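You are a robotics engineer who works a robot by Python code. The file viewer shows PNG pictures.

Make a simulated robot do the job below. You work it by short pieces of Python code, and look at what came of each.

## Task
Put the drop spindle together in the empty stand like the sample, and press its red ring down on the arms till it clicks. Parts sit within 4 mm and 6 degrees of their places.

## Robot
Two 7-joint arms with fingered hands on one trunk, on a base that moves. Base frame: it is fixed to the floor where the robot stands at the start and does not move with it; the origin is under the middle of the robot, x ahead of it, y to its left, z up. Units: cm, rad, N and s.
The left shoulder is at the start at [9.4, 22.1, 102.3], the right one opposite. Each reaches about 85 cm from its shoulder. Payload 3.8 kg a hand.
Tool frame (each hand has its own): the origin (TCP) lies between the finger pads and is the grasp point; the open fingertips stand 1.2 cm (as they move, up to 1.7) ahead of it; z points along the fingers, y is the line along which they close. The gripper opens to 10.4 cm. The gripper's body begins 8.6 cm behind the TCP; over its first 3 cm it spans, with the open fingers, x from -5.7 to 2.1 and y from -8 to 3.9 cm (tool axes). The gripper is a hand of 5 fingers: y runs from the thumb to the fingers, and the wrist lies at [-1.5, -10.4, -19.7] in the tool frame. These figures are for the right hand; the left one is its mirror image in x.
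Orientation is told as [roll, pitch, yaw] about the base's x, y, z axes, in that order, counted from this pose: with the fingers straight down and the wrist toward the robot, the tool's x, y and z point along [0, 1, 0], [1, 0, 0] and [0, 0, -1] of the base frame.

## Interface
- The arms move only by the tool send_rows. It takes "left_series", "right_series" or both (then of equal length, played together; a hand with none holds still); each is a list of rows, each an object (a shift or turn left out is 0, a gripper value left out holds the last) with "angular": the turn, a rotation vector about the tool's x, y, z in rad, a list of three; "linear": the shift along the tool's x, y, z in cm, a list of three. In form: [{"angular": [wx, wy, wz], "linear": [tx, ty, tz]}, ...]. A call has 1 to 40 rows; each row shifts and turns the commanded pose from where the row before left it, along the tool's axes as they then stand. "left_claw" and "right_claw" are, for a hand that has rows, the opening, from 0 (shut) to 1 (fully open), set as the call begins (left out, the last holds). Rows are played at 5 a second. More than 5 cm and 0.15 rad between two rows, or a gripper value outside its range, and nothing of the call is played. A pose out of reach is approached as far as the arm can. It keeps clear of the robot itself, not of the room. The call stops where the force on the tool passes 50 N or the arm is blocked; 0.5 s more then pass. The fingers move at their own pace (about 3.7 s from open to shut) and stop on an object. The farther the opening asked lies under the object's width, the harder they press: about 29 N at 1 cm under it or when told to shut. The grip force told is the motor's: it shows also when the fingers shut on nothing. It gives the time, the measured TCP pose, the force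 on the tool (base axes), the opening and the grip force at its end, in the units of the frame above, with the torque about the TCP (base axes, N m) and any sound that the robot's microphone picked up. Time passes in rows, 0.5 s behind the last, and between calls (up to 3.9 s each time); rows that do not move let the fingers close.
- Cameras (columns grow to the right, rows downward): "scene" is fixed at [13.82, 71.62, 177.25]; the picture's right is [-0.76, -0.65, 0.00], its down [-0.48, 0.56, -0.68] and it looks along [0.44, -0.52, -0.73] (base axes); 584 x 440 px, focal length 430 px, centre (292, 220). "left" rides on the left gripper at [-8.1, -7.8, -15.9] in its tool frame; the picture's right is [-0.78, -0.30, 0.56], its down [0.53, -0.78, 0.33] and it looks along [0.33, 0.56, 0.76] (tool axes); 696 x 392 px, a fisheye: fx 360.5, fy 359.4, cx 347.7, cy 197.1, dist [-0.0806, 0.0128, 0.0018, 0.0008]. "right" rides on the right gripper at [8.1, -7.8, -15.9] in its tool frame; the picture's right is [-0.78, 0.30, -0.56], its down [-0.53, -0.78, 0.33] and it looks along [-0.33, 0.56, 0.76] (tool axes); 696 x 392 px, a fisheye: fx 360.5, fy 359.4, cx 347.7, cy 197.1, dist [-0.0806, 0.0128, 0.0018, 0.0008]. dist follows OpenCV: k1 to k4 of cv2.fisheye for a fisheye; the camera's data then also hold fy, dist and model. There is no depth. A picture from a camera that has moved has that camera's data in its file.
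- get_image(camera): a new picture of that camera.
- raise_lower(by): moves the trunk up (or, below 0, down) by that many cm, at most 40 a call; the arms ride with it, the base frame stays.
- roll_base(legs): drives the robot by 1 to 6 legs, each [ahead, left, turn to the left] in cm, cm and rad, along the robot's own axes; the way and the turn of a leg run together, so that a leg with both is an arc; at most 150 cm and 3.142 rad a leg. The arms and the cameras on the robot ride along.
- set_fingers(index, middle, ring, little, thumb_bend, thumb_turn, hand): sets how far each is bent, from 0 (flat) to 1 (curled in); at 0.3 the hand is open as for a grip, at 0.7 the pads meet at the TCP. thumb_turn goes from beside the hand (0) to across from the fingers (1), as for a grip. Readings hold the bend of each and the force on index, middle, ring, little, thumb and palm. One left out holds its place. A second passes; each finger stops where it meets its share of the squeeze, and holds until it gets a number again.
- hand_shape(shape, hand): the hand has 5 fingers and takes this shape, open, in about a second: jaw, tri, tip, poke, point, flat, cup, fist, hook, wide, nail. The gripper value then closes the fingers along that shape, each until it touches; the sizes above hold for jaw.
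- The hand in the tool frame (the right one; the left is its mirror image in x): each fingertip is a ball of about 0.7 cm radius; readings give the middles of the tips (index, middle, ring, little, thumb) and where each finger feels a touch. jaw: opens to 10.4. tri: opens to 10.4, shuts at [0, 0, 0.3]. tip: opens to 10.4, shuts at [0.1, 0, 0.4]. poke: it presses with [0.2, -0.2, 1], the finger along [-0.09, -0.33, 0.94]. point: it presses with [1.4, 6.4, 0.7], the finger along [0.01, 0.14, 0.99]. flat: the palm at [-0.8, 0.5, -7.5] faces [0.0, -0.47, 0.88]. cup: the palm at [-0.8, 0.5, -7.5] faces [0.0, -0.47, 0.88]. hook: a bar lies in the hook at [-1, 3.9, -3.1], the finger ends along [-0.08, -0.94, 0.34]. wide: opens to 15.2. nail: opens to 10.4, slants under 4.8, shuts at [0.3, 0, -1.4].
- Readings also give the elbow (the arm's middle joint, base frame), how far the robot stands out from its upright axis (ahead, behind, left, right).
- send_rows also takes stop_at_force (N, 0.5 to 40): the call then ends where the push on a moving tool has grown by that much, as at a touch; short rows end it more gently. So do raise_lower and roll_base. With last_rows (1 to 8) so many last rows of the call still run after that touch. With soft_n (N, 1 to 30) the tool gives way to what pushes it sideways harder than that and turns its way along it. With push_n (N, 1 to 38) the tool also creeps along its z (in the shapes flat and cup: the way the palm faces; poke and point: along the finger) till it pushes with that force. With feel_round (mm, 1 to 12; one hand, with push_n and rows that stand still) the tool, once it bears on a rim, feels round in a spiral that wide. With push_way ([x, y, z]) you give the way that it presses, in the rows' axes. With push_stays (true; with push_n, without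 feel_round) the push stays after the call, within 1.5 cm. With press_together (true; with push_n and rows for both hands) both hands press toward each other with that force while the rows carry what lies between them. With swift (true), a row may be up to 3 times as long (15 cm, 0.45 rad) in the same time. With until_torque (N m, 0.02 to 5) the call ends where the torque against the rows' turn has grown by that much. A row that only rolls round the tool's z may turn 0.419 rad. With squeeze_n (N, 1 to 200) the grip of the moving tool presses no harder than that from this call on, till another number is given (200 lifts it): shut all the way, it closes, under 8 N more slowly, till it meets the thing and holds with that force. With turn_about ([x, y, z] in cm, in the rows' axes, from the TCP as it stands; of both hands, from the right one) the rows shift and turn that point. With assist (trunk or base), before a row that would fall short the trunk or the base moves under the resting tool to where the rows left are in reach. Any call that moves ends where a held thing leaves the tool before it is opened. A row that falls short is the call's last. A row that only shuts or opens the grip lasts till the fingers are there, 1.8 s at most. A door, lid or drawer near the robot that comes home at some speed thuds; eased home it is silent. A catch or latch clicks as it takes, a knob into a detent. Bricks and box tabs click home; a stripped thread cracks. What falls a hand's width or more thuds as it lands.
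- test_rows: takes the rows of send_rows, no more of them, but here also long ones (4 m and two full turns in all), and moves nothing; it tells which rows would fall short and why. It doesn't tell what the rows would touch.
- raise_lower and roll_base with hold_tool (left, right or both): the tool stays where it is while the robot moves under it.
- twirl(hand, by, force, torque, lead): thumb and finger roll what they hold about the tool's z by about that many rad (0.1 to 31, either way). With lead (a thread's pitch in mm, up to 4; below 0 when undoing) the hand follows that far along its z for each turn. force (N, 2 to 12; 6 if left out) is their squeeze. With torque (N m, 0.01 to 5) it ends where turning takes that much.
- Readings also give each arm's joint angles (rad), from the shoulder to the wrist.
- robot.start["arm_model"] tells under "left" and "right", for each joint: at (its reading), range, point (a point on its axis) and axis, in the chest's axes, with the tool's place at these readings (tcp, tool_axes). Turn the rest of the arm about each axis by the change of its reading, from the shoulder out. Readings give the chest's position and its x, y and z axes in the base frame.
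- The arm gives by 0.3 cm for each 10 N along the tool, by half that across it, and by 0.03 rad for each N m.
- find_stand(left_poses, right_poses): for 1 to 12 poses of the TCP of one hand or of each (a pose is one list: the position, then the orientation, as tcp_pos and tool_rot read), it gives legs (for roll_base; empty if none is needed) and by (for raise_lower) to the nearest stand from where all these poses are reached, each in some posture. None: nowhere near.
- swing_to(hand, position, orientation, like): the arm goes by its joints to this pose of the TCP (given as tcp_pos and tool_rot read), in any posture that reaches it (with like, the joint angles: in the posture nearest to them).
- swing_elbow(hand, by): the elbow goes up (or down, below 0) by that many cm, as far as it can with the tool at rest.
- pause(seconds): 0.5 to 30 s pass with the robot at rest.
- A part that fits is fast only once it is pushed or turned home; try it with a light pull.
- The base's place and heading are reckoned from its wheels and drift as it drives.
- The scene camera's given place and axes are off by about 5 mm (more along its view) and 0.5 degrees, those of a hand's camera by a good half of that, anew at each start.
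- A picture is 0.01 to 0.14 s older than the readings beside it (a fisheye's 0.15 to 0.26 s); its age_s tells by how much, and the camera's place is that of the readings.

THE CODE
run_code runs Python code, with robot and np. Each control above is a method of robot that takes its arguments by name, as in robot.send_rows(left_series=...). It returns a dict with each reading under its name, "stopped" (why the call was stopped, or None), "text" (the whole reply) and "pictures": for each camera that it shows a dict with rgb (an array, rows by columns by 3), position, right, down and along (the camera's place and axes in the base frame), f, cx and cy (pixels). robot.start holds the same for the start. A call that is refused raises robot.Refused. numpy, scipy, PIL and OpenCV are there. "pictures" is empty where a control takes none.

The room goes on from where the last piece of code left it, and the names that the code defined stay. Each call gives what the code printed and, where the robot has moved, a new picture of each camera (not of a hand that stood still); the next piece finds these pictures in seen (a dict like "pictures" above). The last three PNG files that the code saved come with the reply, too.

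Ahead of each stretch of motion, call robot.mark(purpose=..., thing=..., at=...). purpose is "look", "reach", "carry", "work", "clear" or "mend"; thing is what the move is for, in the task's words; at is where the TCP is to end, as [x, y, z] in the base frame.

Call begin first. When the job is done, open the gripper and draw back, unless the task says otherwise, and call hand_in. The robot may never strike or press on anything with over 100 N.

Request:
begin()

```text
The code runs in /workdir/runs/start0.
time_s: 0.0
left_tcp_pos: [43.77, 15.46, 112.76]
left_tool_rot: [-0.002, 0.0, 0.0]
left_contact_force: [-0.1, 0.3, 0.2]
left_ft_torque: [0.03, -0.01, 0.02]
left_grip_width: 10.35
left_finger_force: 0.2
left_shape: jaw
left_bend: [0.3, 0.3, 0.3, 0.3, 0.3, 0.97]
left_finger forces: [0.0, 0.0, 0.0, 0.0, 0.0, 0.0]
left_fingertips: [[-0.59, 5.76, 0.3], [1.13, 5.83, 0.39], [2.69, 6.02, 0.09], [4.35, 5.69, -1.92], [-0.01, -5.91, 0.12]]
left_joint angles: [2.248, 0.834, -0.967, 1.99, 1.564, -2.011, 1.098]
left_elbow: [28.61, 42.25, 111.61]
right_tcp_pos: [47.91, -27.49, 111.38]
right_tool_rot: [0.0, 0.001, -0.001]
right_contact_force: [0.0, -0.2, 0.8]
right_ft_torque: [0.03, 0.01, -0.03]
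right_grip_width: 10.38
right_finger_force: 0.1
right_shape: jaw
right_bend: [0.3, 0.3, 0.3, 0.3, 0.3, 0.97]
right_finger forces: [0.2, 0.0, 0.0, 0.1, 0.0, 0.0]
right_fingertips: [[0.59, 5.86, 0.27], [-1.08, 5.94, 0.42], [-2.77, 5.87, 0.0], [-4.32, 5.68, -1.86], [-0.03, -5.94, 0.19]]
right_joint angles: [0.297, 2.128, 0.644, 1.906, 1.962, -1.358, 0.634]
right_elbow: [11.77, -45.96, 119.03]
trunk travel left (down, up): [-11.7, 33.9]
robot x, y, heading: [0.2, 0.15, -0.002]
stands out: [55.5, 31.6, 49.8, 53.9]
chest position: [5.57, -0.02, 103.48]
chest axes: [[0.9553, 0.0, -0.2955], [0.0, 1.0, 0.0], [0.2955, 0.0, 0.9553]]
at 0 s; pictures: scene, right, left
```

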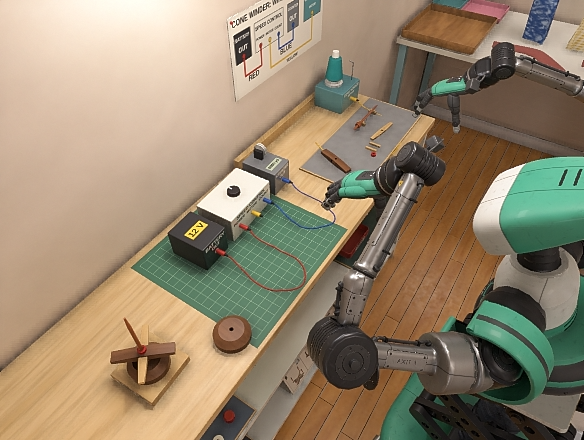

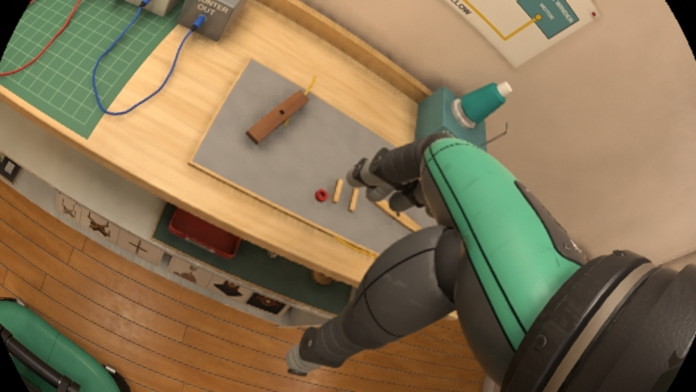

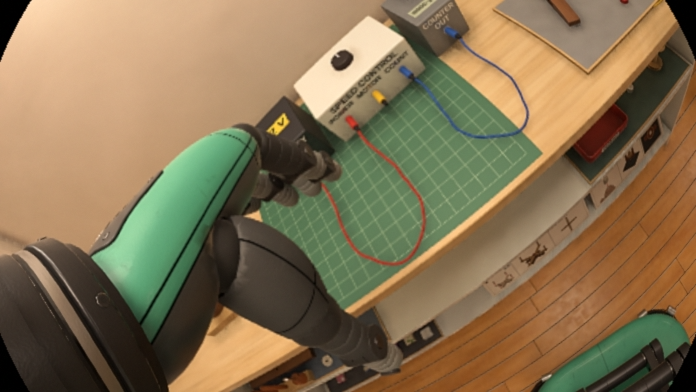

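```python
from PIL import Image
import cv2, json
print(robot.start.keys())
P=robot.start['pictures']
for k,v in P.items():
    print(k,{a:(b if a!='rgb' else b.shape) for a,b in v.items()})
def crop(pic,box,scale,name):
    im=Image.fromarray(pic['rgb'] if isinstance(pic,dict) else pic).crop(box)
    im=im.resize((int(im.width*scale),int(im.height*scale)),Image.BICUBIC); im.save(name)
crop(P['scene'],(90,295,270,420),6,'a.png')
crop(P['scene'],(295,85,435,190),8,'b.png')
crop(P['right'],(220,60,440,260),5,'c.png')
print(robot.start['arm_model'])
```

```text
dict_keys(['stopped', 'text', 'time_s', 'left_tcp_pos', 'left_tool_rot', 'left_contact_force', 'left_ft_torque', 'left_grip_width', 'left_finger_force', 'left_shape', 'left_bend', 'left_finger forces', 'left_fingertips', 'left_joint angles', 'left_elbow', 'right_tcp_pos', 'right_tool_rot', 'right_contact_force', 'right_ft_torque', 'right_grip_width', 'right_finger_force', 'right_shape', 'right_bend', 'right_finger forces', 'right_fingertips', 'right_joint angles', 'right_elbow', 'trunk travel left (down, up)', 'robot x, y, heading', 'stands out', 'chest position', 'chest axes', 'pictures', 'arm_model'])
scene {'position': array([ 13.82,  71.62, 177.25]), 'right': array([-0.7593, -0.6507,  0.    ]), 'down': array([-0.4764,  0.5559, -0.6812]), 'along': array([ 0.4433, -0.5173, -0.7321]), 'f': 429.7, 'cx': 292.0, 'cy': 220.0, 'age_s': 0.065, 'rgb': (440, 584, 3)}
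right {'position': array([ 39.98, -19.3 , 127.43]), 'right': array([ 0.2964, -0.7754,  0.5576]), 'down': array([-0.7768, -0.5353, -0.3316]), 'along': array([ 0.5556, -0.3349, -0.7611]), 'f': 360.5, 'cx': 347.7, 'cy': 197.1, 'fy': 359.4, 'dist': array([-0.0806,  0.0128,  0.0018,  0.0008]), 'model': 'fisheye', 'age_s': 0.222, 'rgb': (392, 696, 3)}
left {'position': array([ 35.98,   7.38, 128.71]), 'right': array([-0.2962, -0.7757, -0.5573]), 'down': array([-0.7767,  0.5353, -0.3322]), 'along': array([ 0.556 ,  0.3345, -0.7609]), 'f': 360.5, 'cx': 347.7, 'cy': 197.1, 'fy': 359.4, 'dist': array([-0.0806,  0.0128,  0.0018,  0.0008]), 'model': 'fisheye', 'age_s': 0.167, 'rgb': (392, 696, 3)}
{'left': {'at': [2.24764, 0.83479, -0.96639, 1.98915, 1.56434, -2.0101, 1.09834], 'range': [[-1.15192, 2.96706], [-0.40143, 2.56563], [-2.56563, 2.56563], [0.03491, 2.51327], [-2.86234, 2.86234], [-2.00713, 2.00713], [-3.00197, 3.00197]], 'point': [[3.96, 15.21, 0.02], [3.96, 22.11, 0.02], [8.55, 28.61, 3.7], [19.59, 42.12, 14.74], [20.06, 35.0, 22.99], [17.75, 17.03, 35.99], [22.21, 17.03, 32.77]], 'axis': [[0.0, -1.0, 0.0], [-0.6266, 0.0, 0.7793], [-0.5232, -0.7412, -0.4206], [0.8438, -0.3815, -0.3774], [0.1036, 0.8058, -0.583], [-0.521, -0.4553, -0.7219], [-0.8109, -0.0001, 0.5853]], 'slides': [False, False, False, False, False, False, False], 'tcp': [33.56, 15.53, 20.23], 'tool_axes': [[-0.0001, 1.0, -0.0001], [0.9554, 0.0002, 0.2954], [0.2954, 0.0, -0.9554]]}, 'right': {'at': [0.29723, 2.12825, 0.64385, 1.90538, 1.96245, -1.35804, 0.63355], 'range': [[-1.15192, 2.96706], [-0.40143, 2.56563], [-2.56563, 2.56563], [0.03491, 2.51327], [-2.86234, 2.86234], [-2.00713, 2.00713], [-3.00197, 3.00197]], 'point': [[3.96, -15.21, 0.02], [3.96, -22.11, 0.02], [2.61, -29.54, 4.45], [1.26, -45.95,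 16.92], [8.06, -41.94, 24.45], [22.16, -29.03, 35.94], [26.62, -29.03, 32.72]], 'axis': [[0.0, -1.0, 0.0], [-0.9561, 0.0, -0.2931], [-0.1551, -0.8486, 0.5059], [-0.7728, 0.4232, 0.473], [0.6322, 0.5786, 0.5152], [0.3464, -0.8059, 0.48], [0.8109, 0.0, -0.5852]], 'slides': [False, False, False, False, False, False, False], 'tcp': [37.96, -27.53, 20.18], 'tool_axes': [[0.0, 1.0, 0.0], [0.9554, 0.0, 0.2954], [0.2954, 0.0, -0.9554]]}}
at 0 s; pictures: a.png, b.png, c.png
```

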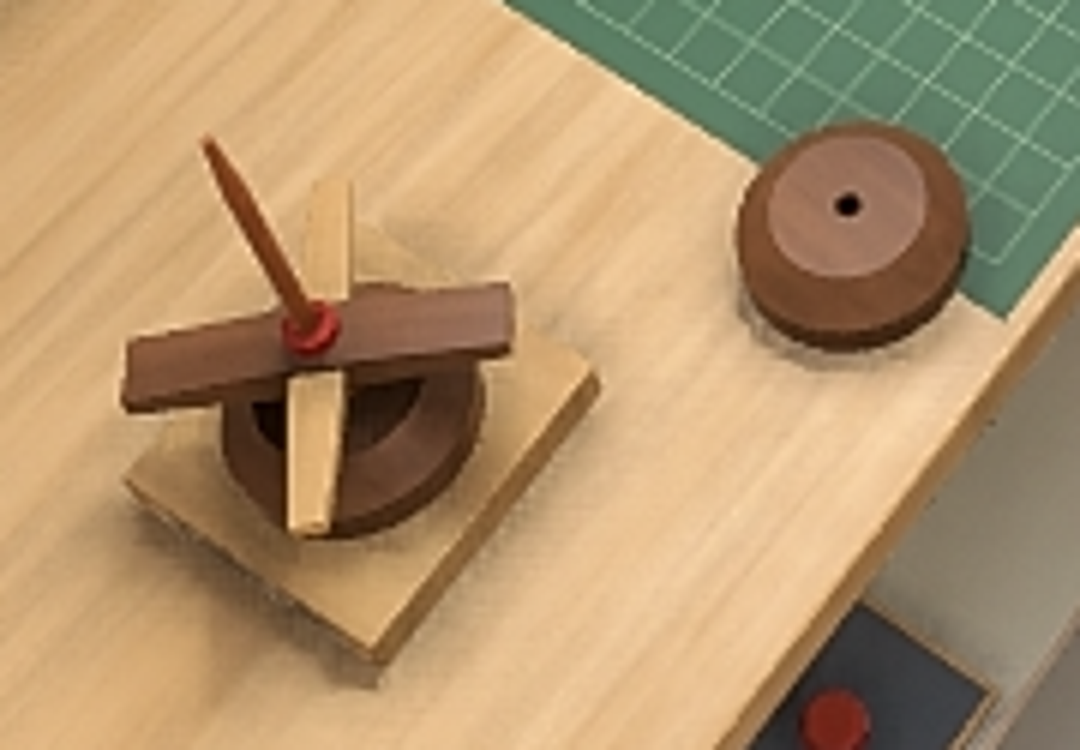

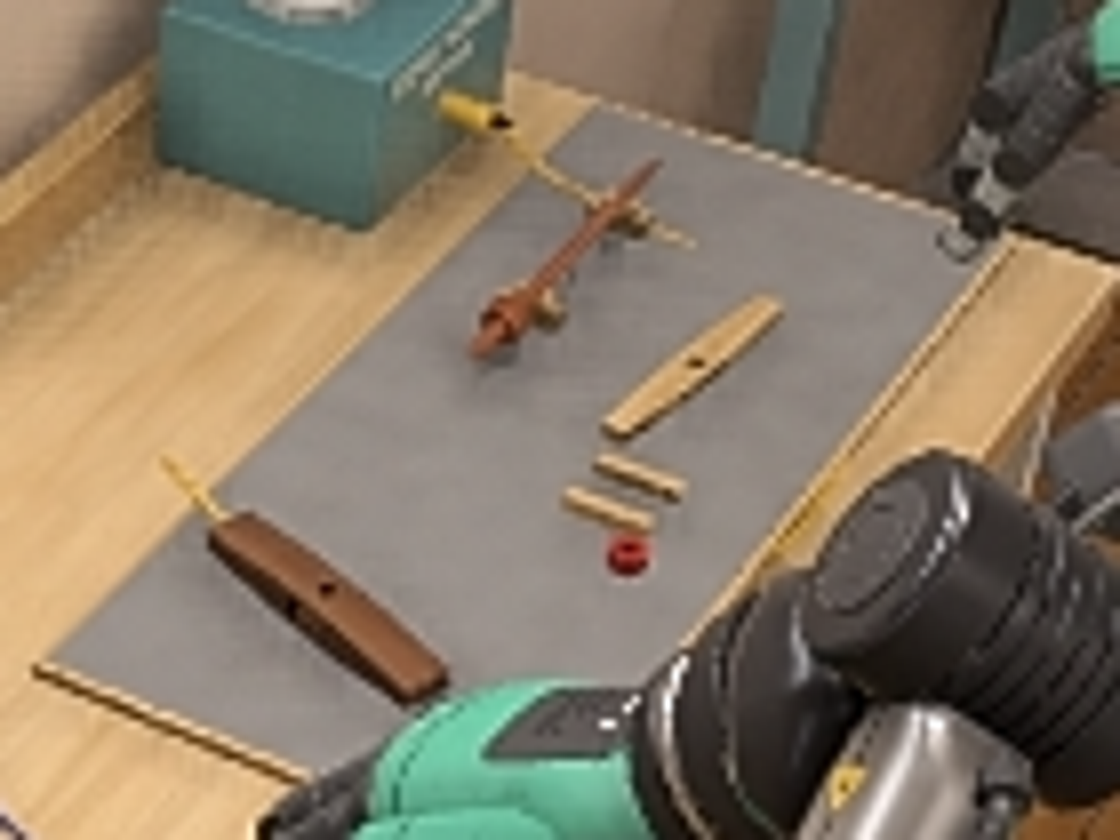

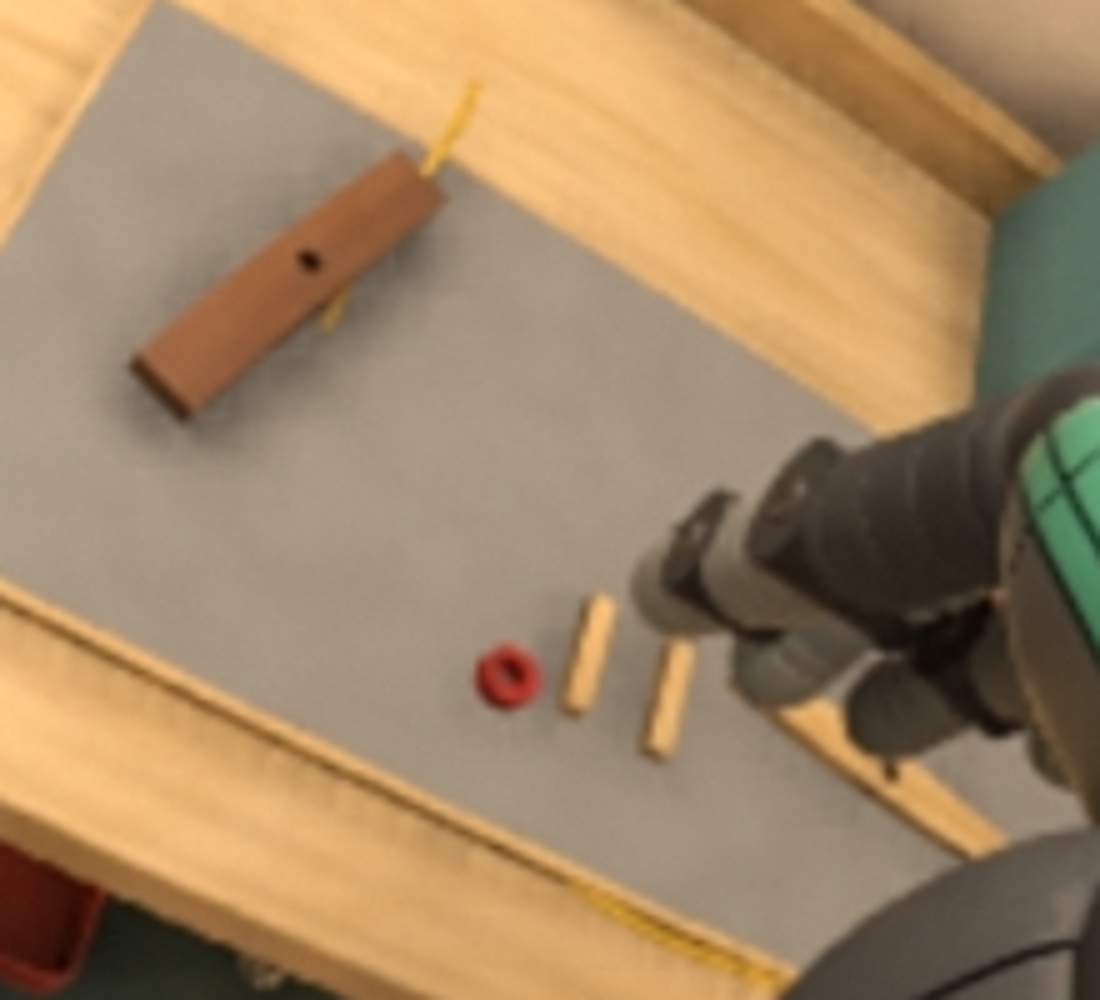

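```python
from scipy.spatial.transform import Rotation as Rot
from scipy.optimize import least_squares
np.set_printoptions(precision=3,suppress=True,linewidth=160)
def camR(p): return np.array([p['right'],p['down'],p['along']],float).T
def ray(p,uv):
    u,v=uv
    if p.get('model')=='fisheye':
        x=(u-p['cx'])/p['f']; y=(v-p['cy'])/p['fy']; td=np.hypot(x,y); k=p['dist']; t=td
        for _ in range(20):
            f=t*(1+k[0]*t**2+k[1]*t**4+k[2]*t**6+k[3]*t**8)-td
            df=1+3*k[0]*t**2+5*k[1]*t**4+7*k[2]*t**6+9*k[3]*t**8
            t-=f/df
        d=np.array([x/max(td,1e-9)*np.sin(t),y/max(td,1e-9)*np.sin(t),np.cos(t)])
    else:
        d=np.array([(u-p['cx'])/p['f'],(v-p['cy'])/p['f'],1.])
    d=camR(p)@d
    return np.array(p['position'],float),d/np.linalg.norm(d)
def proj(p,X):
    X=np.asarray(X,float); c=(X-np.array(p['position']))@camR(p)
    if p.get('model')=='fisheye':
        r=np.hypot(c[...,0],c[...,1]); t=np.arctan2(r,c[...,2]); k=p['dist']
        td=t*(1+k[0]*t**2+k[1]*t**4+k[2]*t**6+k[3]*t**8); s=td/np.maximum(r,1e-9)
        return np.stack([p['cx']+p['f']*c[...,0]*s,p['cy']+p['fy']*c[...,1]*s],-1)
    return np.stack([p['cx']+p['f']*c[...,0]/c[...,2],p['cy']+p['f']*c[...,1]/c[...,2]],-1)
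def onz(p,uv,z):
    o,d=ray(p,uv); return o+d*(z-o[2])/d[2]
def tri(*obs):
    A=np.zeros((3,3));b=np.zeros(3)
    for p,uv in obs:
        o,d=ray(p,uv); M=np.eye(3)-np.outer(d,d); A+=M;b+=M@o
    X=np.linalg.solve(A,b)
    return X,[np.round(proj(p,X)-uv,1) for p,uv in obs]
def avgpic(cam,n=6):
    ps=[robot.get_image(camera=cam) for _ in range(n)]
    ps=[q['pictures'][cam] for q in ps]
    p=dict(ps[-1]); p['rgb']=np.mean([q['rgb'].astype(float) for q in ps],0).round().astype(np.uint8); return p
S0=avgpic('scene');R0=avgpic('right');L0=avgpic('left')
def sb(x,y): return (295+x/8,85+y/8)
def sa(x,y): return (90+x/6,295+y/6)
def rc(x,y): return (220+x/5,60+y/5)
print('ring',tri((S0,sb(628,550)),(R0,rc(509,674))))
print('dark hole',tri((S0,sb(326,589)),(R0,rc(309,260))))
print('tray corner',tri((S0,sb(35,667)),(R0,(190,162)),(L0,(586,72))))
crop(S0,(0,0,584,440),2.5,'a.png');crop(R0,(0,0,696,392),2,'b.png');crop(L0,(0,0,696,392),2,'c.png')
print(robot.get_image(camera='scene')['text'])
```

```text
ring (array([ 67.668, -33.43 ,  86.522]), [array([0.1, 0.2]), array([ 0.3, -0.4])])
dark hole (array([ 75.193, -22.158,  87.425]), [array([0. , 0.1]), array([ 0.2, -0.1])])
tray corner (array([ 68.937, -13.992,  84.199]), [array([36.1, 18.8]), array([ 19.9, -41.8]), array([-36.9, -16.2])])
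taken
at 0 s; pictures: a.png, b.png, c.png
```

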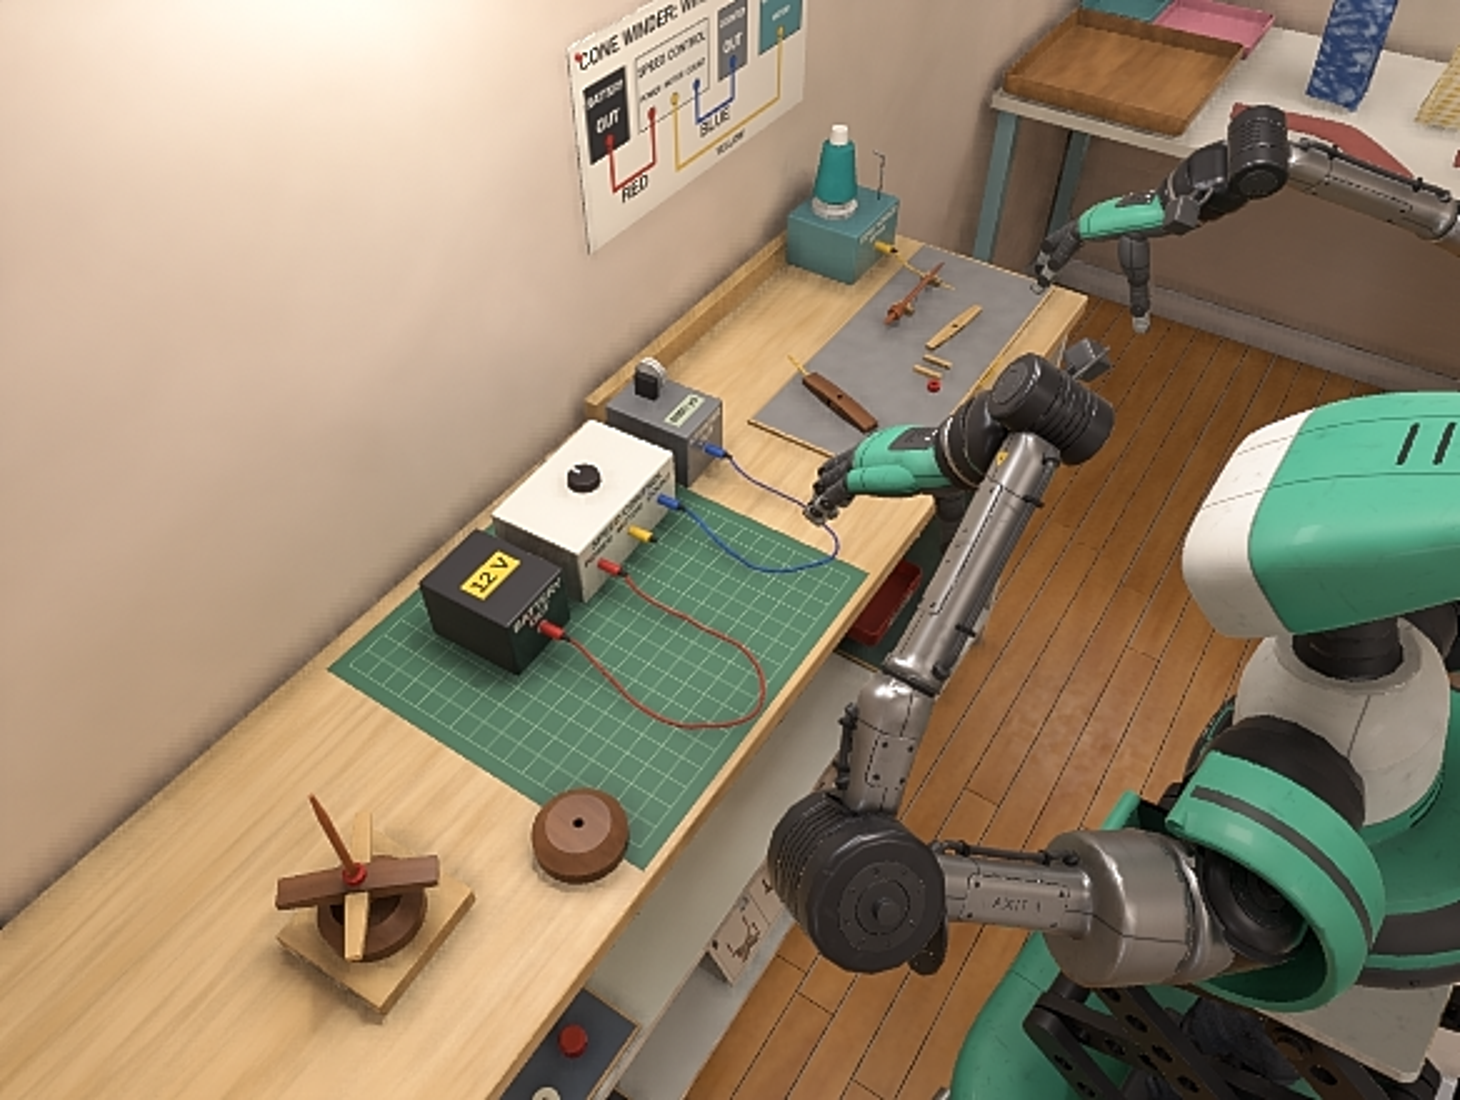

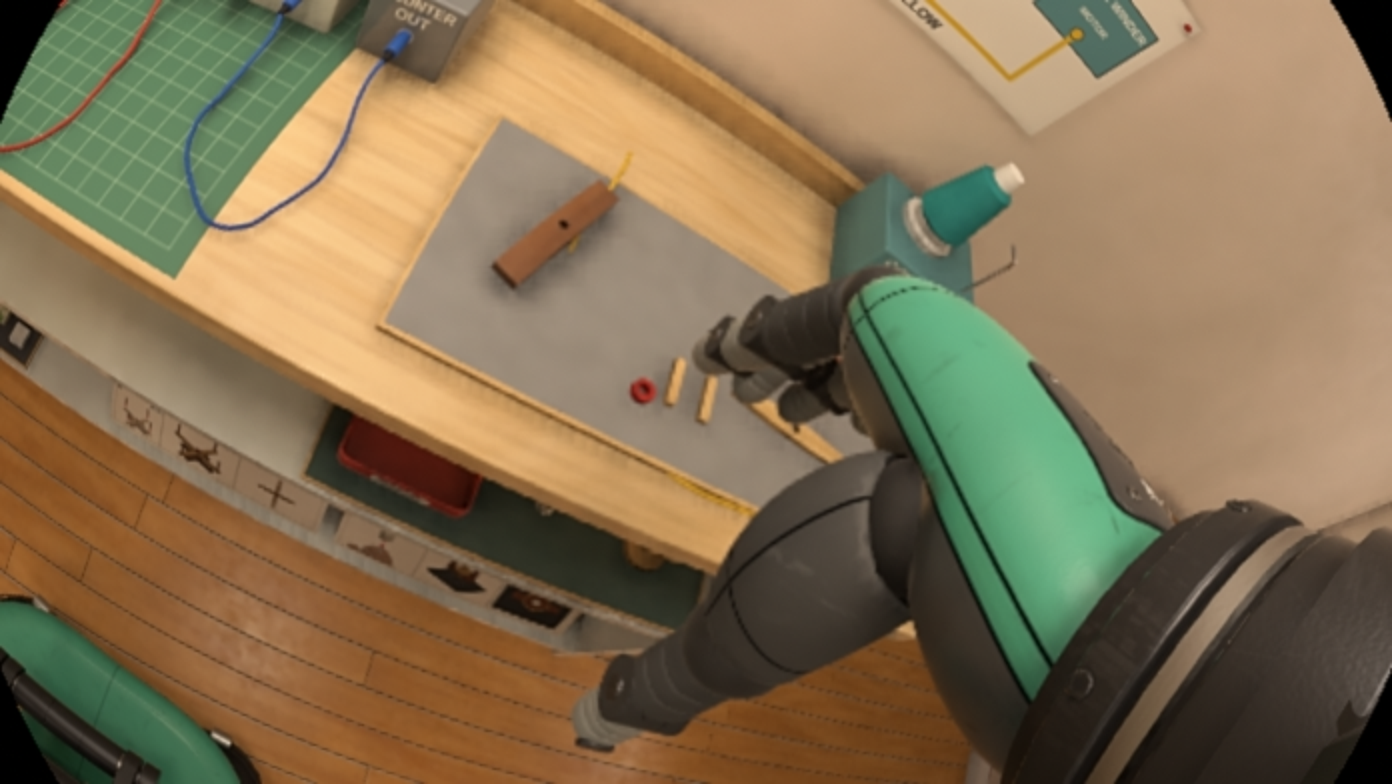

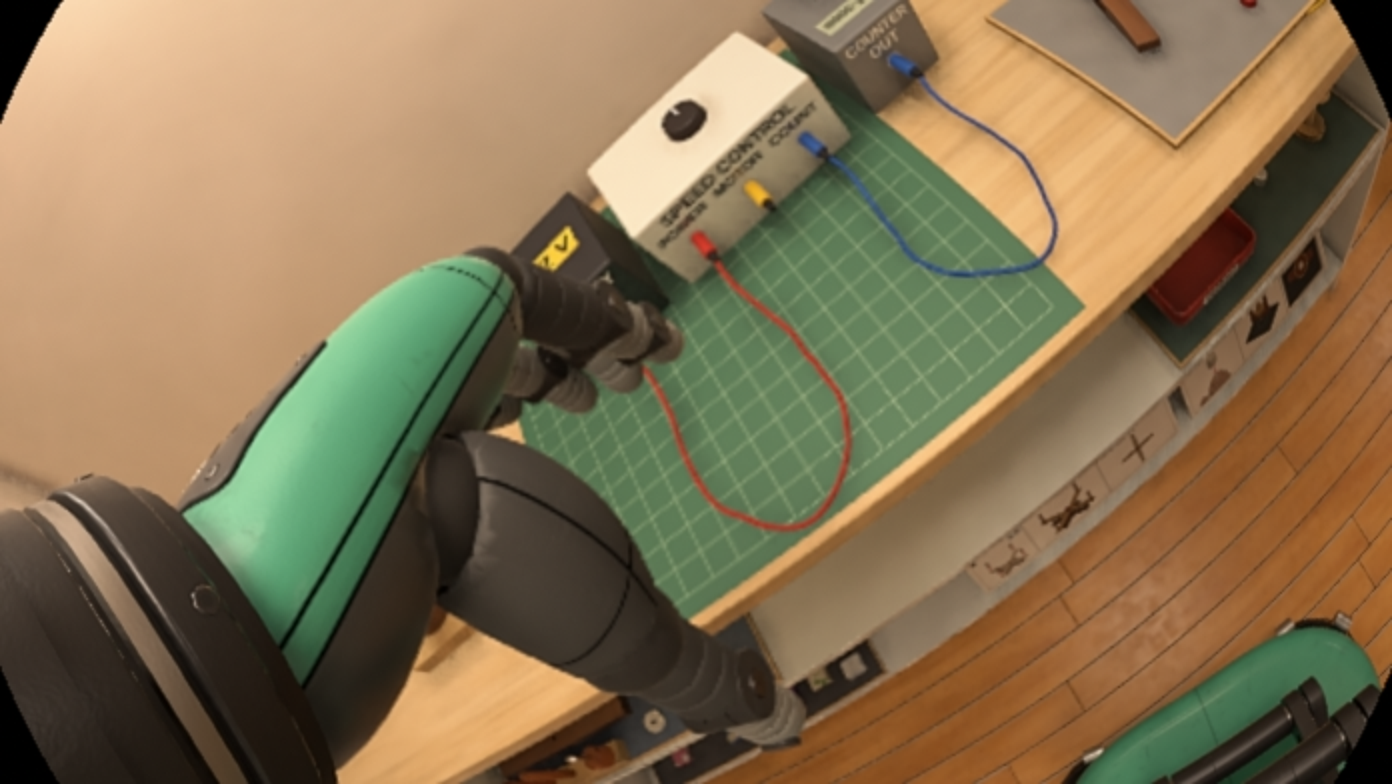

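```python
print('tray far corner',tri((S0,sb(35,667)),(R0,(251,59.5)),(L0,(493,10))))
print('tray near corner',tri((R0,(189,163)),(L0,(588,72))))
print('mat corner',tri((S0,(867/2.5,573/2.5)),(R0,(88,139)),(L0,(542,153))))
print('mat corner2',tri((S0,(644/2.5,870/2.5)),(L0,(344,310))))
def ortho(p,z,x0,x1,y0,y1,ppc,name,grid=1):
    # picture: up = +x, right = -y
    H=int((x1-x0)*ppc);W=int((y1-y0)*ppc)
    xs=x1-(np.arange(H)+.5)/ppc; ys=y1-(np.arange(W)+.5)/ppc
    X=np.stack(np.meshgrid(xs,ys,indexing='ij')+[np.full((H,W),z)] if isinstance(np.meshgrid(xs,ys),list) else list(np.meshgrid(xs,ys,indexing='ij'))+[np.full((H,W),z)],-1)
    uv=proj(p,X).astype(np.float32)-0.5
    im=cv2.remap(p['rgb'],uv[...,0],uv[...,1],cv2.INTER_CUBIC)
    ov=im.copy()
    if grid:
        for x in np.arange(np.ceil(x0/grid)*grid,x1,grid):
            r=int((x1-x)*ppc); cv2.line(ov,(0,r),(W,r),(0,0,255),1)
        for y in np.arange(np.ceil(y0/grid)*grid,y1,grid):
            c=int((y1-y)*ppc); cv2.line(ov,(c,0),(c,H),(0,0,255),1)
        im=cv2.addWeighted(im,.8,ov,.2,0)
        for x in np.arange(np.ceil(x0/grid)*grid,x1,grid):
            r=int((x1-x)*ppc); cv2.putText(im,'%g'%x,(2,r-2),0,.4,(0,0,200),1)
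        for y in np.arange(np.ceil(y0/grid)*grid,y1,grid):
            c=int((y1-y)*ppc); cv2.putText(im,'%g'%y,(c+1,12),0,.4,(0,0,200),1)
    Image.fromarray(im).save(name); return im
ortho(S0,86,45,105,-75,85,9,'a.png',5);
ortho(S0,86.5,55,90,-70,-10,22,'b.png',2);
ortho(R0,86.5,55,90,-70,-10,22,'c.png',2);
```

```text
tray far corner (array([ 82.953, -12.901,  85.363]), [array([ 0.2, -0.9]), array([ 1.3, -1. ]), array([0.5, 2.8])])
tray near corner (array([ 60.346, -15.425,  87.02 ]), [array([ 1. , -2.1]), array([1.4, 1.6])])
mat corner (array([55.544, -1.464, 84.895]), [array([ 0.2, -0.9]), array([ 1.6, -0.8]), array([-0.5,  3.3])])
mat corner2 (array([53.927, 39.018, 75.681]), [array([-2., -2.]), array([2. , 3.4])])
at 0 s; pictures: a.png, b.png, c.png
```

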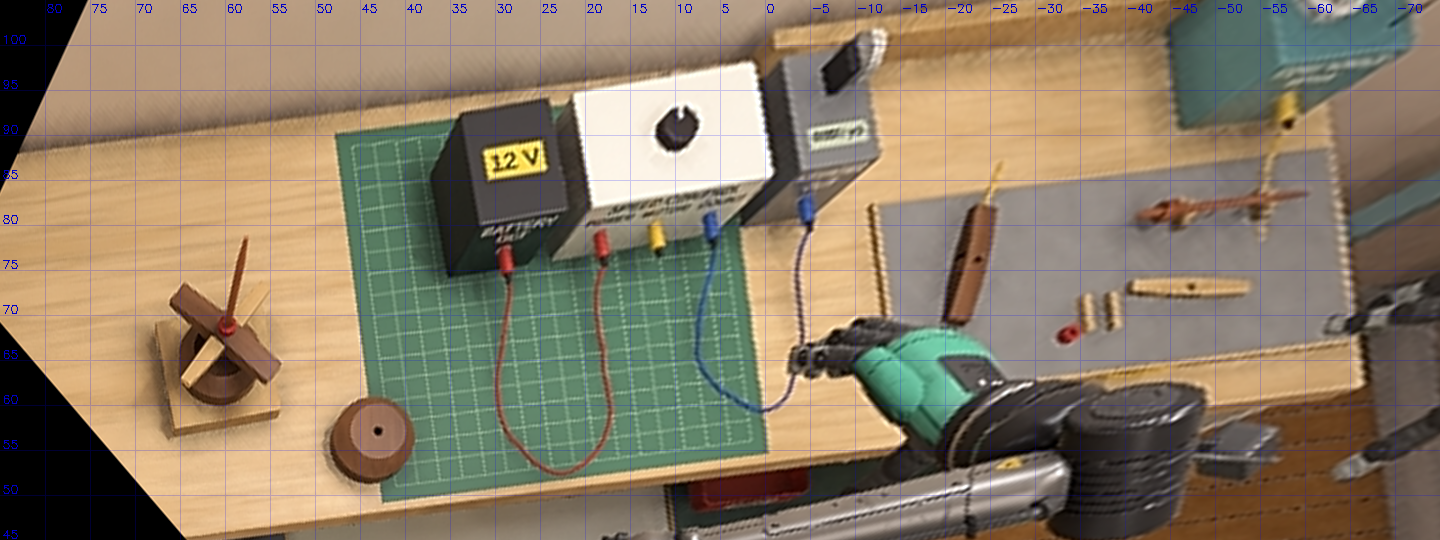

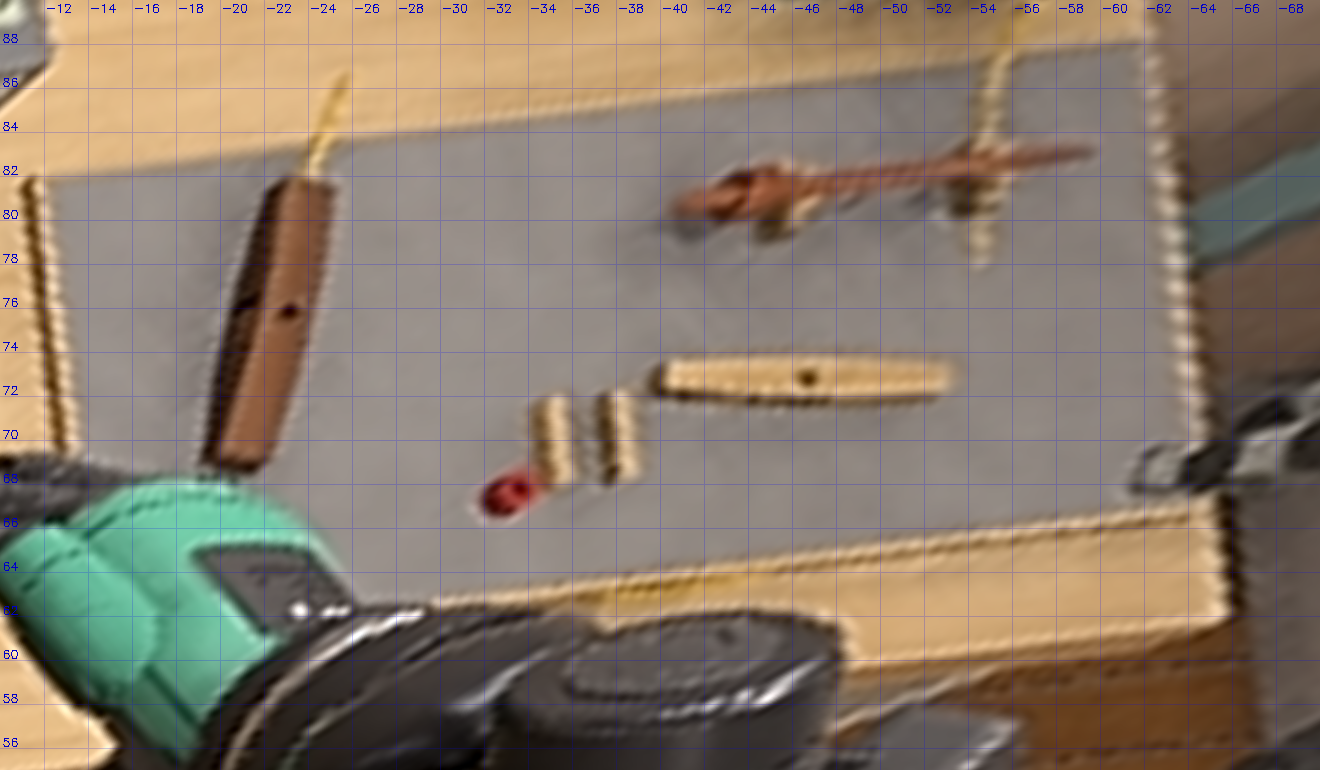

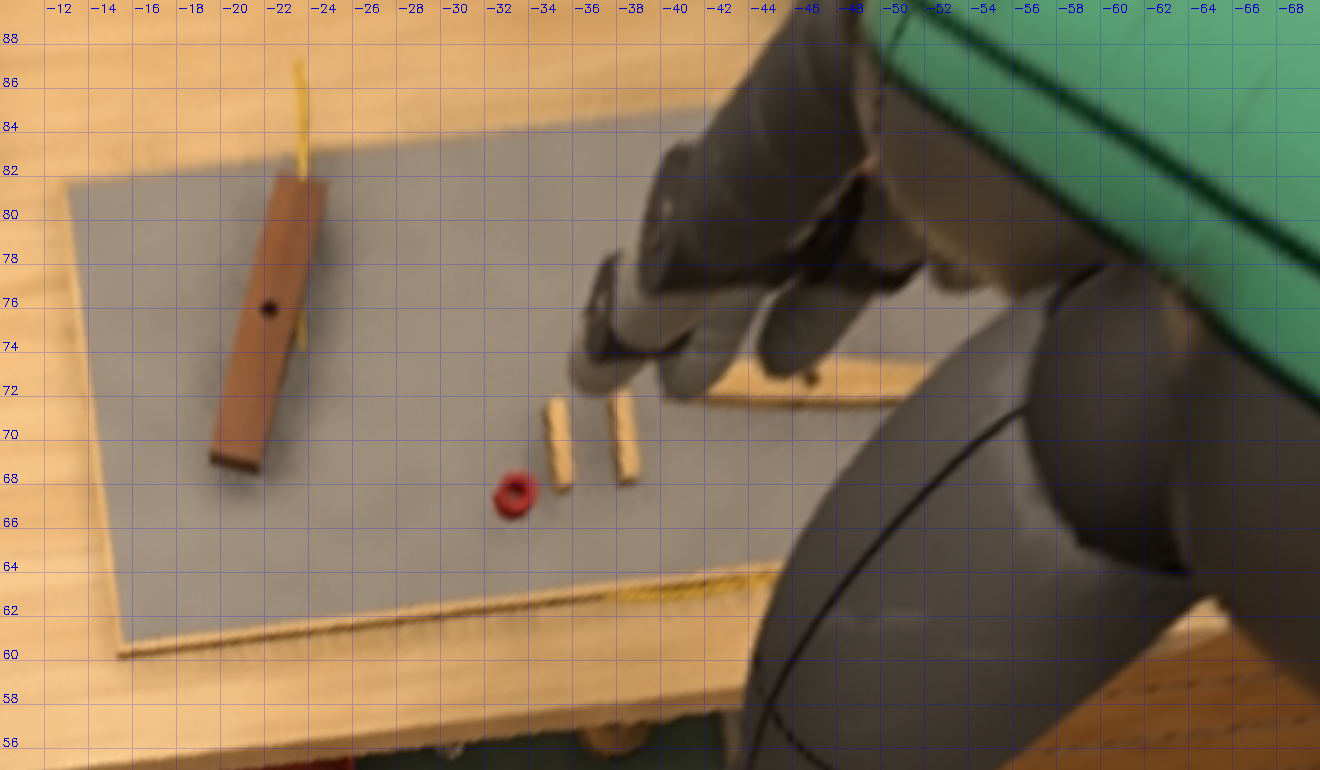

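```python
def draw(p,pts_list,box,scale,name,closed=False):
    im=Image.fromarray(p['rgb']).crop(box); im=np.array(im.resize((int(im.width*scale),int(im.height*scale)),Image.BICUBIC))
    cols=[(0,255,0),(0,0,255),(255,0,255),(0,255,255),(255,255,0)]
    for i,pts in enumerate(pts_list):
        uv=(proj(p,np.atleast_2d(pts))-np.array(box[:2]))*scale
        if len(uv)==1: cv2.circle(im,tuple(np.round(uv[0]).astype(int).tolist()),3,cols[i%5],1)
        else: cv2.polylines(im,[np.round(uv*16).astype(np.int32)],closed,cols[i%5],1,cv2.LINE_AA,4)
    if name: Image.fromarray(im).save(name)
    return im
def circ(c,r,n=48,ax=(0,0,1)):
    ax=np.array(ax,float);ax/=np.linalg.norm(ax); a=np.cross(ax,[1,0,0] if abs(ax[0])<.9 else [0,1,0]);a/=np.linalg.norm(a);b=np.cross(ax,a)
    t=np.linspace(0,2*np.pi,n+1)[:,None]; return np.array(c)+r*(np.cos(t)*a+np.sin(t)*b)
for z in (88,88.5,89,89.5): print(z,onz(S0,sa(847,204),z))
h=onz(S0,sa(847,204),89)
for z in (92,93,94,95,96): print('ring',z,onz(S0,sa(311,322),z))
for z in (103,104,105,106,107): print('tip',z,onz(S0,sa(207,138),z))
c=np.array([64.3,60.7])
draw(S0,[circ(h,2.95),circ([h[0],h[1],85],4.5),circ([h[0],h[1],87],4.5),circ([*c,86.5],4.5),circ([*c,88.5],4.5),circ([*c,90.5],3)],(90,295,270,420),7,'a.png');
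crop(S0,(100,310,200,415),10,'b.png')
print('base front',onz(R0,(60,345),25),onz(R0,(10,300),25),onz(L0,(660,310),25),onz(L0,(590,345),25))
```

```text
88 [56.226 43.593 88.   ]
88.5 [55.988 43.75  88.5  ]
89 [55.751 43.907 89.   ]
89.5 [55.513 44.064 89.5  ]
ring 92 [65.367 60.378 92.   ]
ring 93 [64.762 60.509 93.   ]
ring 94 [64.157 60.641 94.   ]
ring 95 [63.553 60.773 95.   ]
ring 96 [62.948 60.905 96.   ]
tip 103 [ 66.582  60.169 103.   ]
tip 104 [ 65.872  60.323 104.   ]
tip 105 [ 65.161  60.477 105.   ]
tip 106 [ 64.45   60.631 106.   ]
tip 107 [ 63.74   60.786 107.   ]
base front [20.316 -1.355 25.   ] [21.275 18.688 25.   ] [ 20.217 -22.061  25.   ] [24.591  1.601 25.   ]
at 0 s; pictures: a.png, b.png
```

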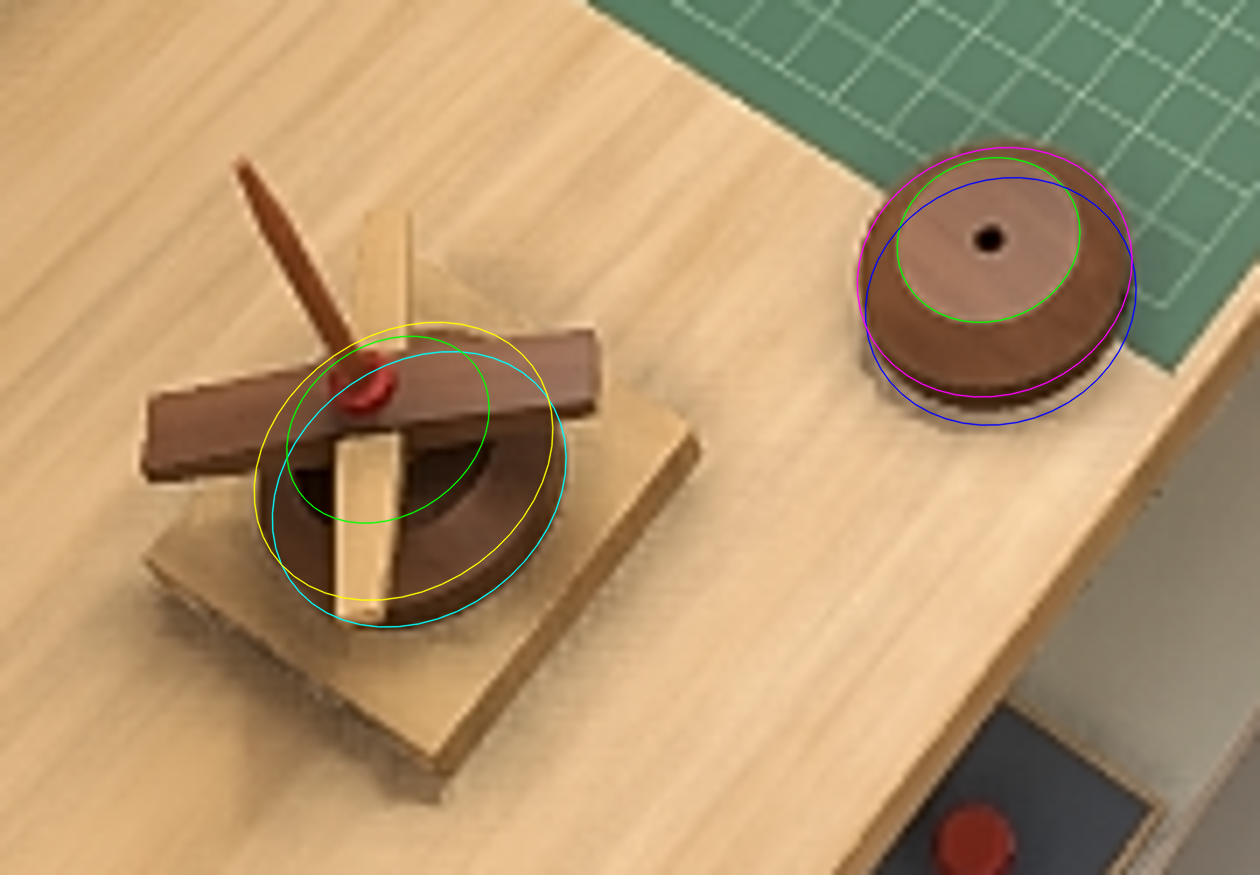

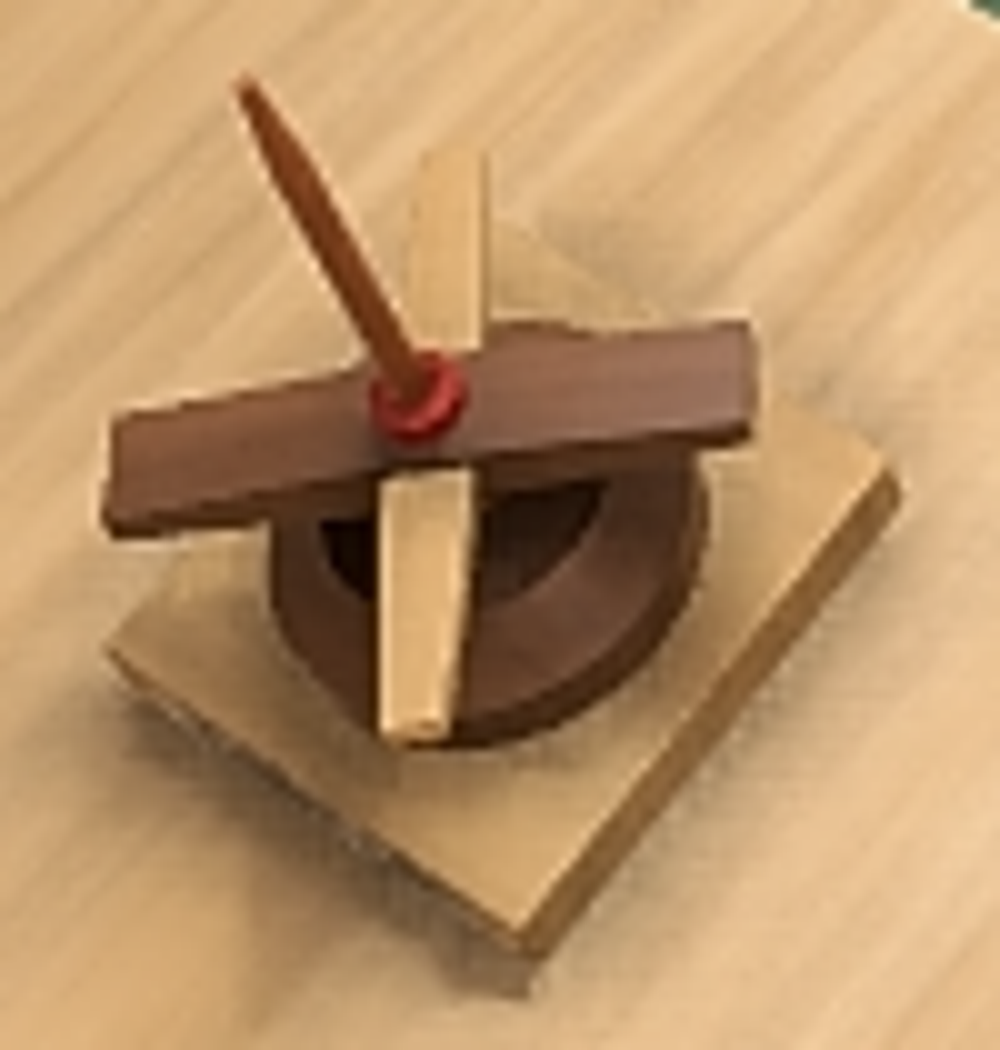

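```python
RT0=np.array([[0,1,0],[1,0,0],[0,0,-1.]]).T
def RofRPY(r): return Rot.from_euler('xyz',r).as_matrix()@RT0
def RPY(R): return Rot.from_matrix(R@RT0.T).as_euler('xyz')
def rv(v): return Rot.from_rotvec(v).as_matrix()
def Rz(d): return rv([0,0,np.radians(d)])
def Ry(d): return rv([0,np.radians(d),0])
def Rx(d): return rv([np.radians(d),0,0])
def ori(yaw,ty=0,tx=0): return Rz(yaw)@RT0@Ry(ty)@Rx(tx)
ST=dict(robot.start)
def upd(r):
    ST.update({k:v for k,v in r.items() if k!='pictures'}); return r
def pose(h): return np.array(ST[h+'_tcp_pos'],float),RofRPY(ST[h+'_tool_rot'])
AM=robot.start['arm_model']
def fk(h,q,full=False):
    m=AM[h]; R=np.eye(3); t=np.zeros(3); pts=[]
    for i in range(7):
        a=np.array(m['axis'][i]);a=a/np.linalg.norm(a); p=np.array(m['point'][i]); pts.append(R@p+t)
        Ri=rv(a*(q[i]-m['at'][i])); t=R@(p-Ri@p)+t; R=R@Ri
    out=(R@np.array(m['tcp'])+t, R@np.array(m['tool_axes']).T)
    return out+(np.array(pts),) if full else out
def chest(): return np.array(ST['chest position']),np.array(ST['chest axes']).T
def chest_at(x,y,hd,dz=0,pitch=0.3,cx=5.4):
    return np.array([x,y,103.48+dz])+Rz(hd)@np.array([cx,0,0]),Rz(hd)@rv([0,pitch,0])
def ik(h,p,R,ch,q0=None,w=0.02):
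    cp,cR=ch; pl=cR.T@(np.array(p)-cp); Rl=cR.T@R; rg=np.array(AM[h]['range'])
    q0=np.clip(np.array(ST[h+'_joint angles'] if q0 is None else q0),rg[:,0]+.02,rg[:,1]-.02)
    mid=rg.mean(1);hw=(rg[:,1]-rg[:,0])/2
    def f(q):
        a,B=fk(h,q); return np.r_[(a-pl),20*Rot.from_matrix(B@Rl.T).as_rotvec(),w*(q-q0),0.1*((q-mid)/hw)**5]
    s=least_squares(f,q0,bounds=(rg[:,0],rg[:,1]),max_nfev=60)
    el=cR@fk(h,s.x,True)[2][3]+cp
    return s.x,np.linalg.norm(s.fun[:6]),el,np.min(np.minimum(s.x-rg[:,0],rg[:,1]-s.x))
for h in ('left','right'):
    cp,cR=chest(); a,B,pts=fk(h,ST[h+'_joint angles'],True); print(cR@a+cp,cR@pts[3]+cp, B.T@(pts[5]-a))
tests={'Lthick':('left',[79.5,-23,86.8],ori(-103)),'LthickT':('left',[79.5,-23,86.8],ori(-103,-20)),'Rthin':('right',[72.7,-51.5,86.6],ori(0)),'Rins':('right',[74,-27,87],ori(-13)),'Rshaft':('right',[81.5,-49,88],ori(6)),'Rring':('right',[67.6,-33.4,87],ori(20,30))}
for st in [(20,-32,6,0),(20,-32,6,15),(20,-32,6,25),(22,-30,-10,15),(24,-28,0,20)]:
    print(st)
    for k,(h,p,R) in tests.items():
        q,e,el,m=ik(h,p,R,chest_at(*st)); print('  ',k,q.round(2),round(e,2),el.round(0),round(m,2))
def pl(p,R): return [float(v) for v in list(p)+list(RPY(R))]
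r=robot.find_stand(left_poses=[pl(p,R) for h,p,R in tests.values() if h=='left'],right_poses=[pl(p,R) for h,p,R in tests.values() if h=='right']); print(r)
```

```text
[ 43.589  15.496 112.868] [ 28.653  42.082 111.784] [  1.5   -10.449 -19.727]
[ 47.794 -27.543 111.522] [ 11.777 -45.974 119.265] [ -1.5   -10.44  -19.724]
(20, -32, 6, 0)
   Lthick [ 1.79  0.35 -1.27  1.04  1.97 -1.54 -1.2 ] 0.0 [ 54.   1. 101.] 0.47
   LthickT [ 1.9  -0.09 -1.47  0.19  2.15 -1.89 -1.37] 0.7 [ 56. -12. 104.] 0.11
   Rthin [-0.17  1.97  0.52  2.29  1.24 -1.05  1.22] 0.0 [ 42. -78. 113.] 0.22
   Rins [-1.15  2.57  1.57  2.    1.04 -1.57  1.73] 3.31 [ 59. -64. 106.] 0.0
   Rshaft [-0.46  2.19  0.76  1.93  1.4  -0.91  1.  ] 0.0 [ 48. -74. 114.] 0.38
   Rring [-0.47  2.12  0.75  2.31  1.42 -0.49  1.29] 0.0 [ 47. -75. 113.] 0.21
(20, -32, 6, 15)
   Lthick [ 1.51  0.31 -1.22  0.97  1.78 -1.4  -1.36] 0.0 [ 53.  -0. 108.] 0.6
   LthickT [ 1.67 -0.09 -1.48  0.19  2.06 -1.68 -1.52] 1.47 [ 56. -12. 112.] 0.16
   Rthin [-0.6   2.09  0.45  2.23  0.7  -0.84  1.64] 0.0 [ 48. -76. 125.] 0.28
   Rins [-1.15  2.57  1.17  2.    0.85 -1.22  1.95] 4.98 [ 59. -64. 119.] 0.0
   Rshaft [-0.76  2.27  0.66  1.9   0.97 -0.68  1.36] 0.0 [ 52. -72. 125.] 0.3
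   Rring [-0.64  2.55  0.36  2.19  2.8   0.33 -0.1 ] 0.0 [ 55. -66. 130.] 0.01
(20, -32, 6, 25)
   Lthick [ 1.37  0.17 -1.17  0.69  1.69 -1.33 -1.58] 0.0 [ 53.  -4. 114.] 0.57
   LthickT [ 1.5  -0.08 -1.35  0.19  1.88 -1.51 -1.61] 3.22 [ 54. -11. 118.] 0.16
   Rthin [-0.93  2.28  0.45  2.05  0.37 -0.77  2.02] 0.0 [ 53. -72. 132.] 0.22
   Rins [-1.15  2.57  0.92  1.96  0.7  -0.95  2.1 ] 8.41 [ 59. -64. 129.] 0.0
   Rshaft [-1.01  2.4   0.61  1.75  0.65 -0.57  1.69] 0.0 [ 56. -69. 131.] 0.14
   Rring [-1.06  2.52  0.5   1.99  2.69  0.41 -0.19] 0.0 [ 57. -66. 130.] 0.05
(22, -30, -10, 15)
   Lthick [ 1.31  0.84 -1.08  1.49  1.79 -1.29 -1.15] 0.0 [ 57.   7. 107.] 0.72
   LthickT [ 1.5   0.63 -1.29  1.06  2.   -1.55 -1.15] 0.0 [ 61.   1. 109.] 0.46
   Rthin [-0.89  2.39  0.81  2.08  0.79 -0.82  1.54] 0.0 [ 46. -75. 124.] 0.18
   Rins [-1.15  2.57  1.18  2.09  0.75 -0.95  1.85] 11.45 [ 50. -71. 119.] 0.0
   Rshaft [-1.04  2.54  1.    1.71  1.05 -0.73  1.16] 0.0 [ 49. -72. 122.] 0.03
   Rring [-0.95  2.57  0.72  2.04  2.86  0.17 -0.4 ] 2.26 [ 49. -72. 123.] 0.0
(24, -28, 0, 20)
   Lthick [ 1.32  0.51 -1.18  1.3   1.68 -1.26 -1.2 ] 0.0 [ 57.   6. 109.] 0.75
   LthickT [ 1.47  0.24 -1.32  0.75  1.91 -1.54 -1.26] 0.0 [ 60.  -2. 112.] 0.47
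   Rthin [-0.75  2.16  0.42  2.21  0.47 -0.77  1.79] 0.0 [ 50. -74. 129.] 0.3
   Rins [-1.15  2.57  1.03  2.09  0.73 -1.1   2.03] 6.32 [ 59. -64. 124.] 0.0
   Rshaft [-0.87  2.32  0.63  1.91  0.76 -0.61  1.5 ] 0.0 [ 54. -70. 128.] 0.25
   Rring [-0.86  2.5   0.43  2.17  2.71  0.37 -0.23] 0.0 [ 56. -67. 130.] 0.07
{'stopped': None, 'text': 'legs: [[22.5, -30.0, 0.0], [0.0, 0.0, -0.262]]\nby: -10.0', 'legs': [[22.5, -30.0, 0.0], [0.0, 0.0, -0.262]], 'by': -10.0, 'pictures': {}}
at 0 s; pictures: scene
```

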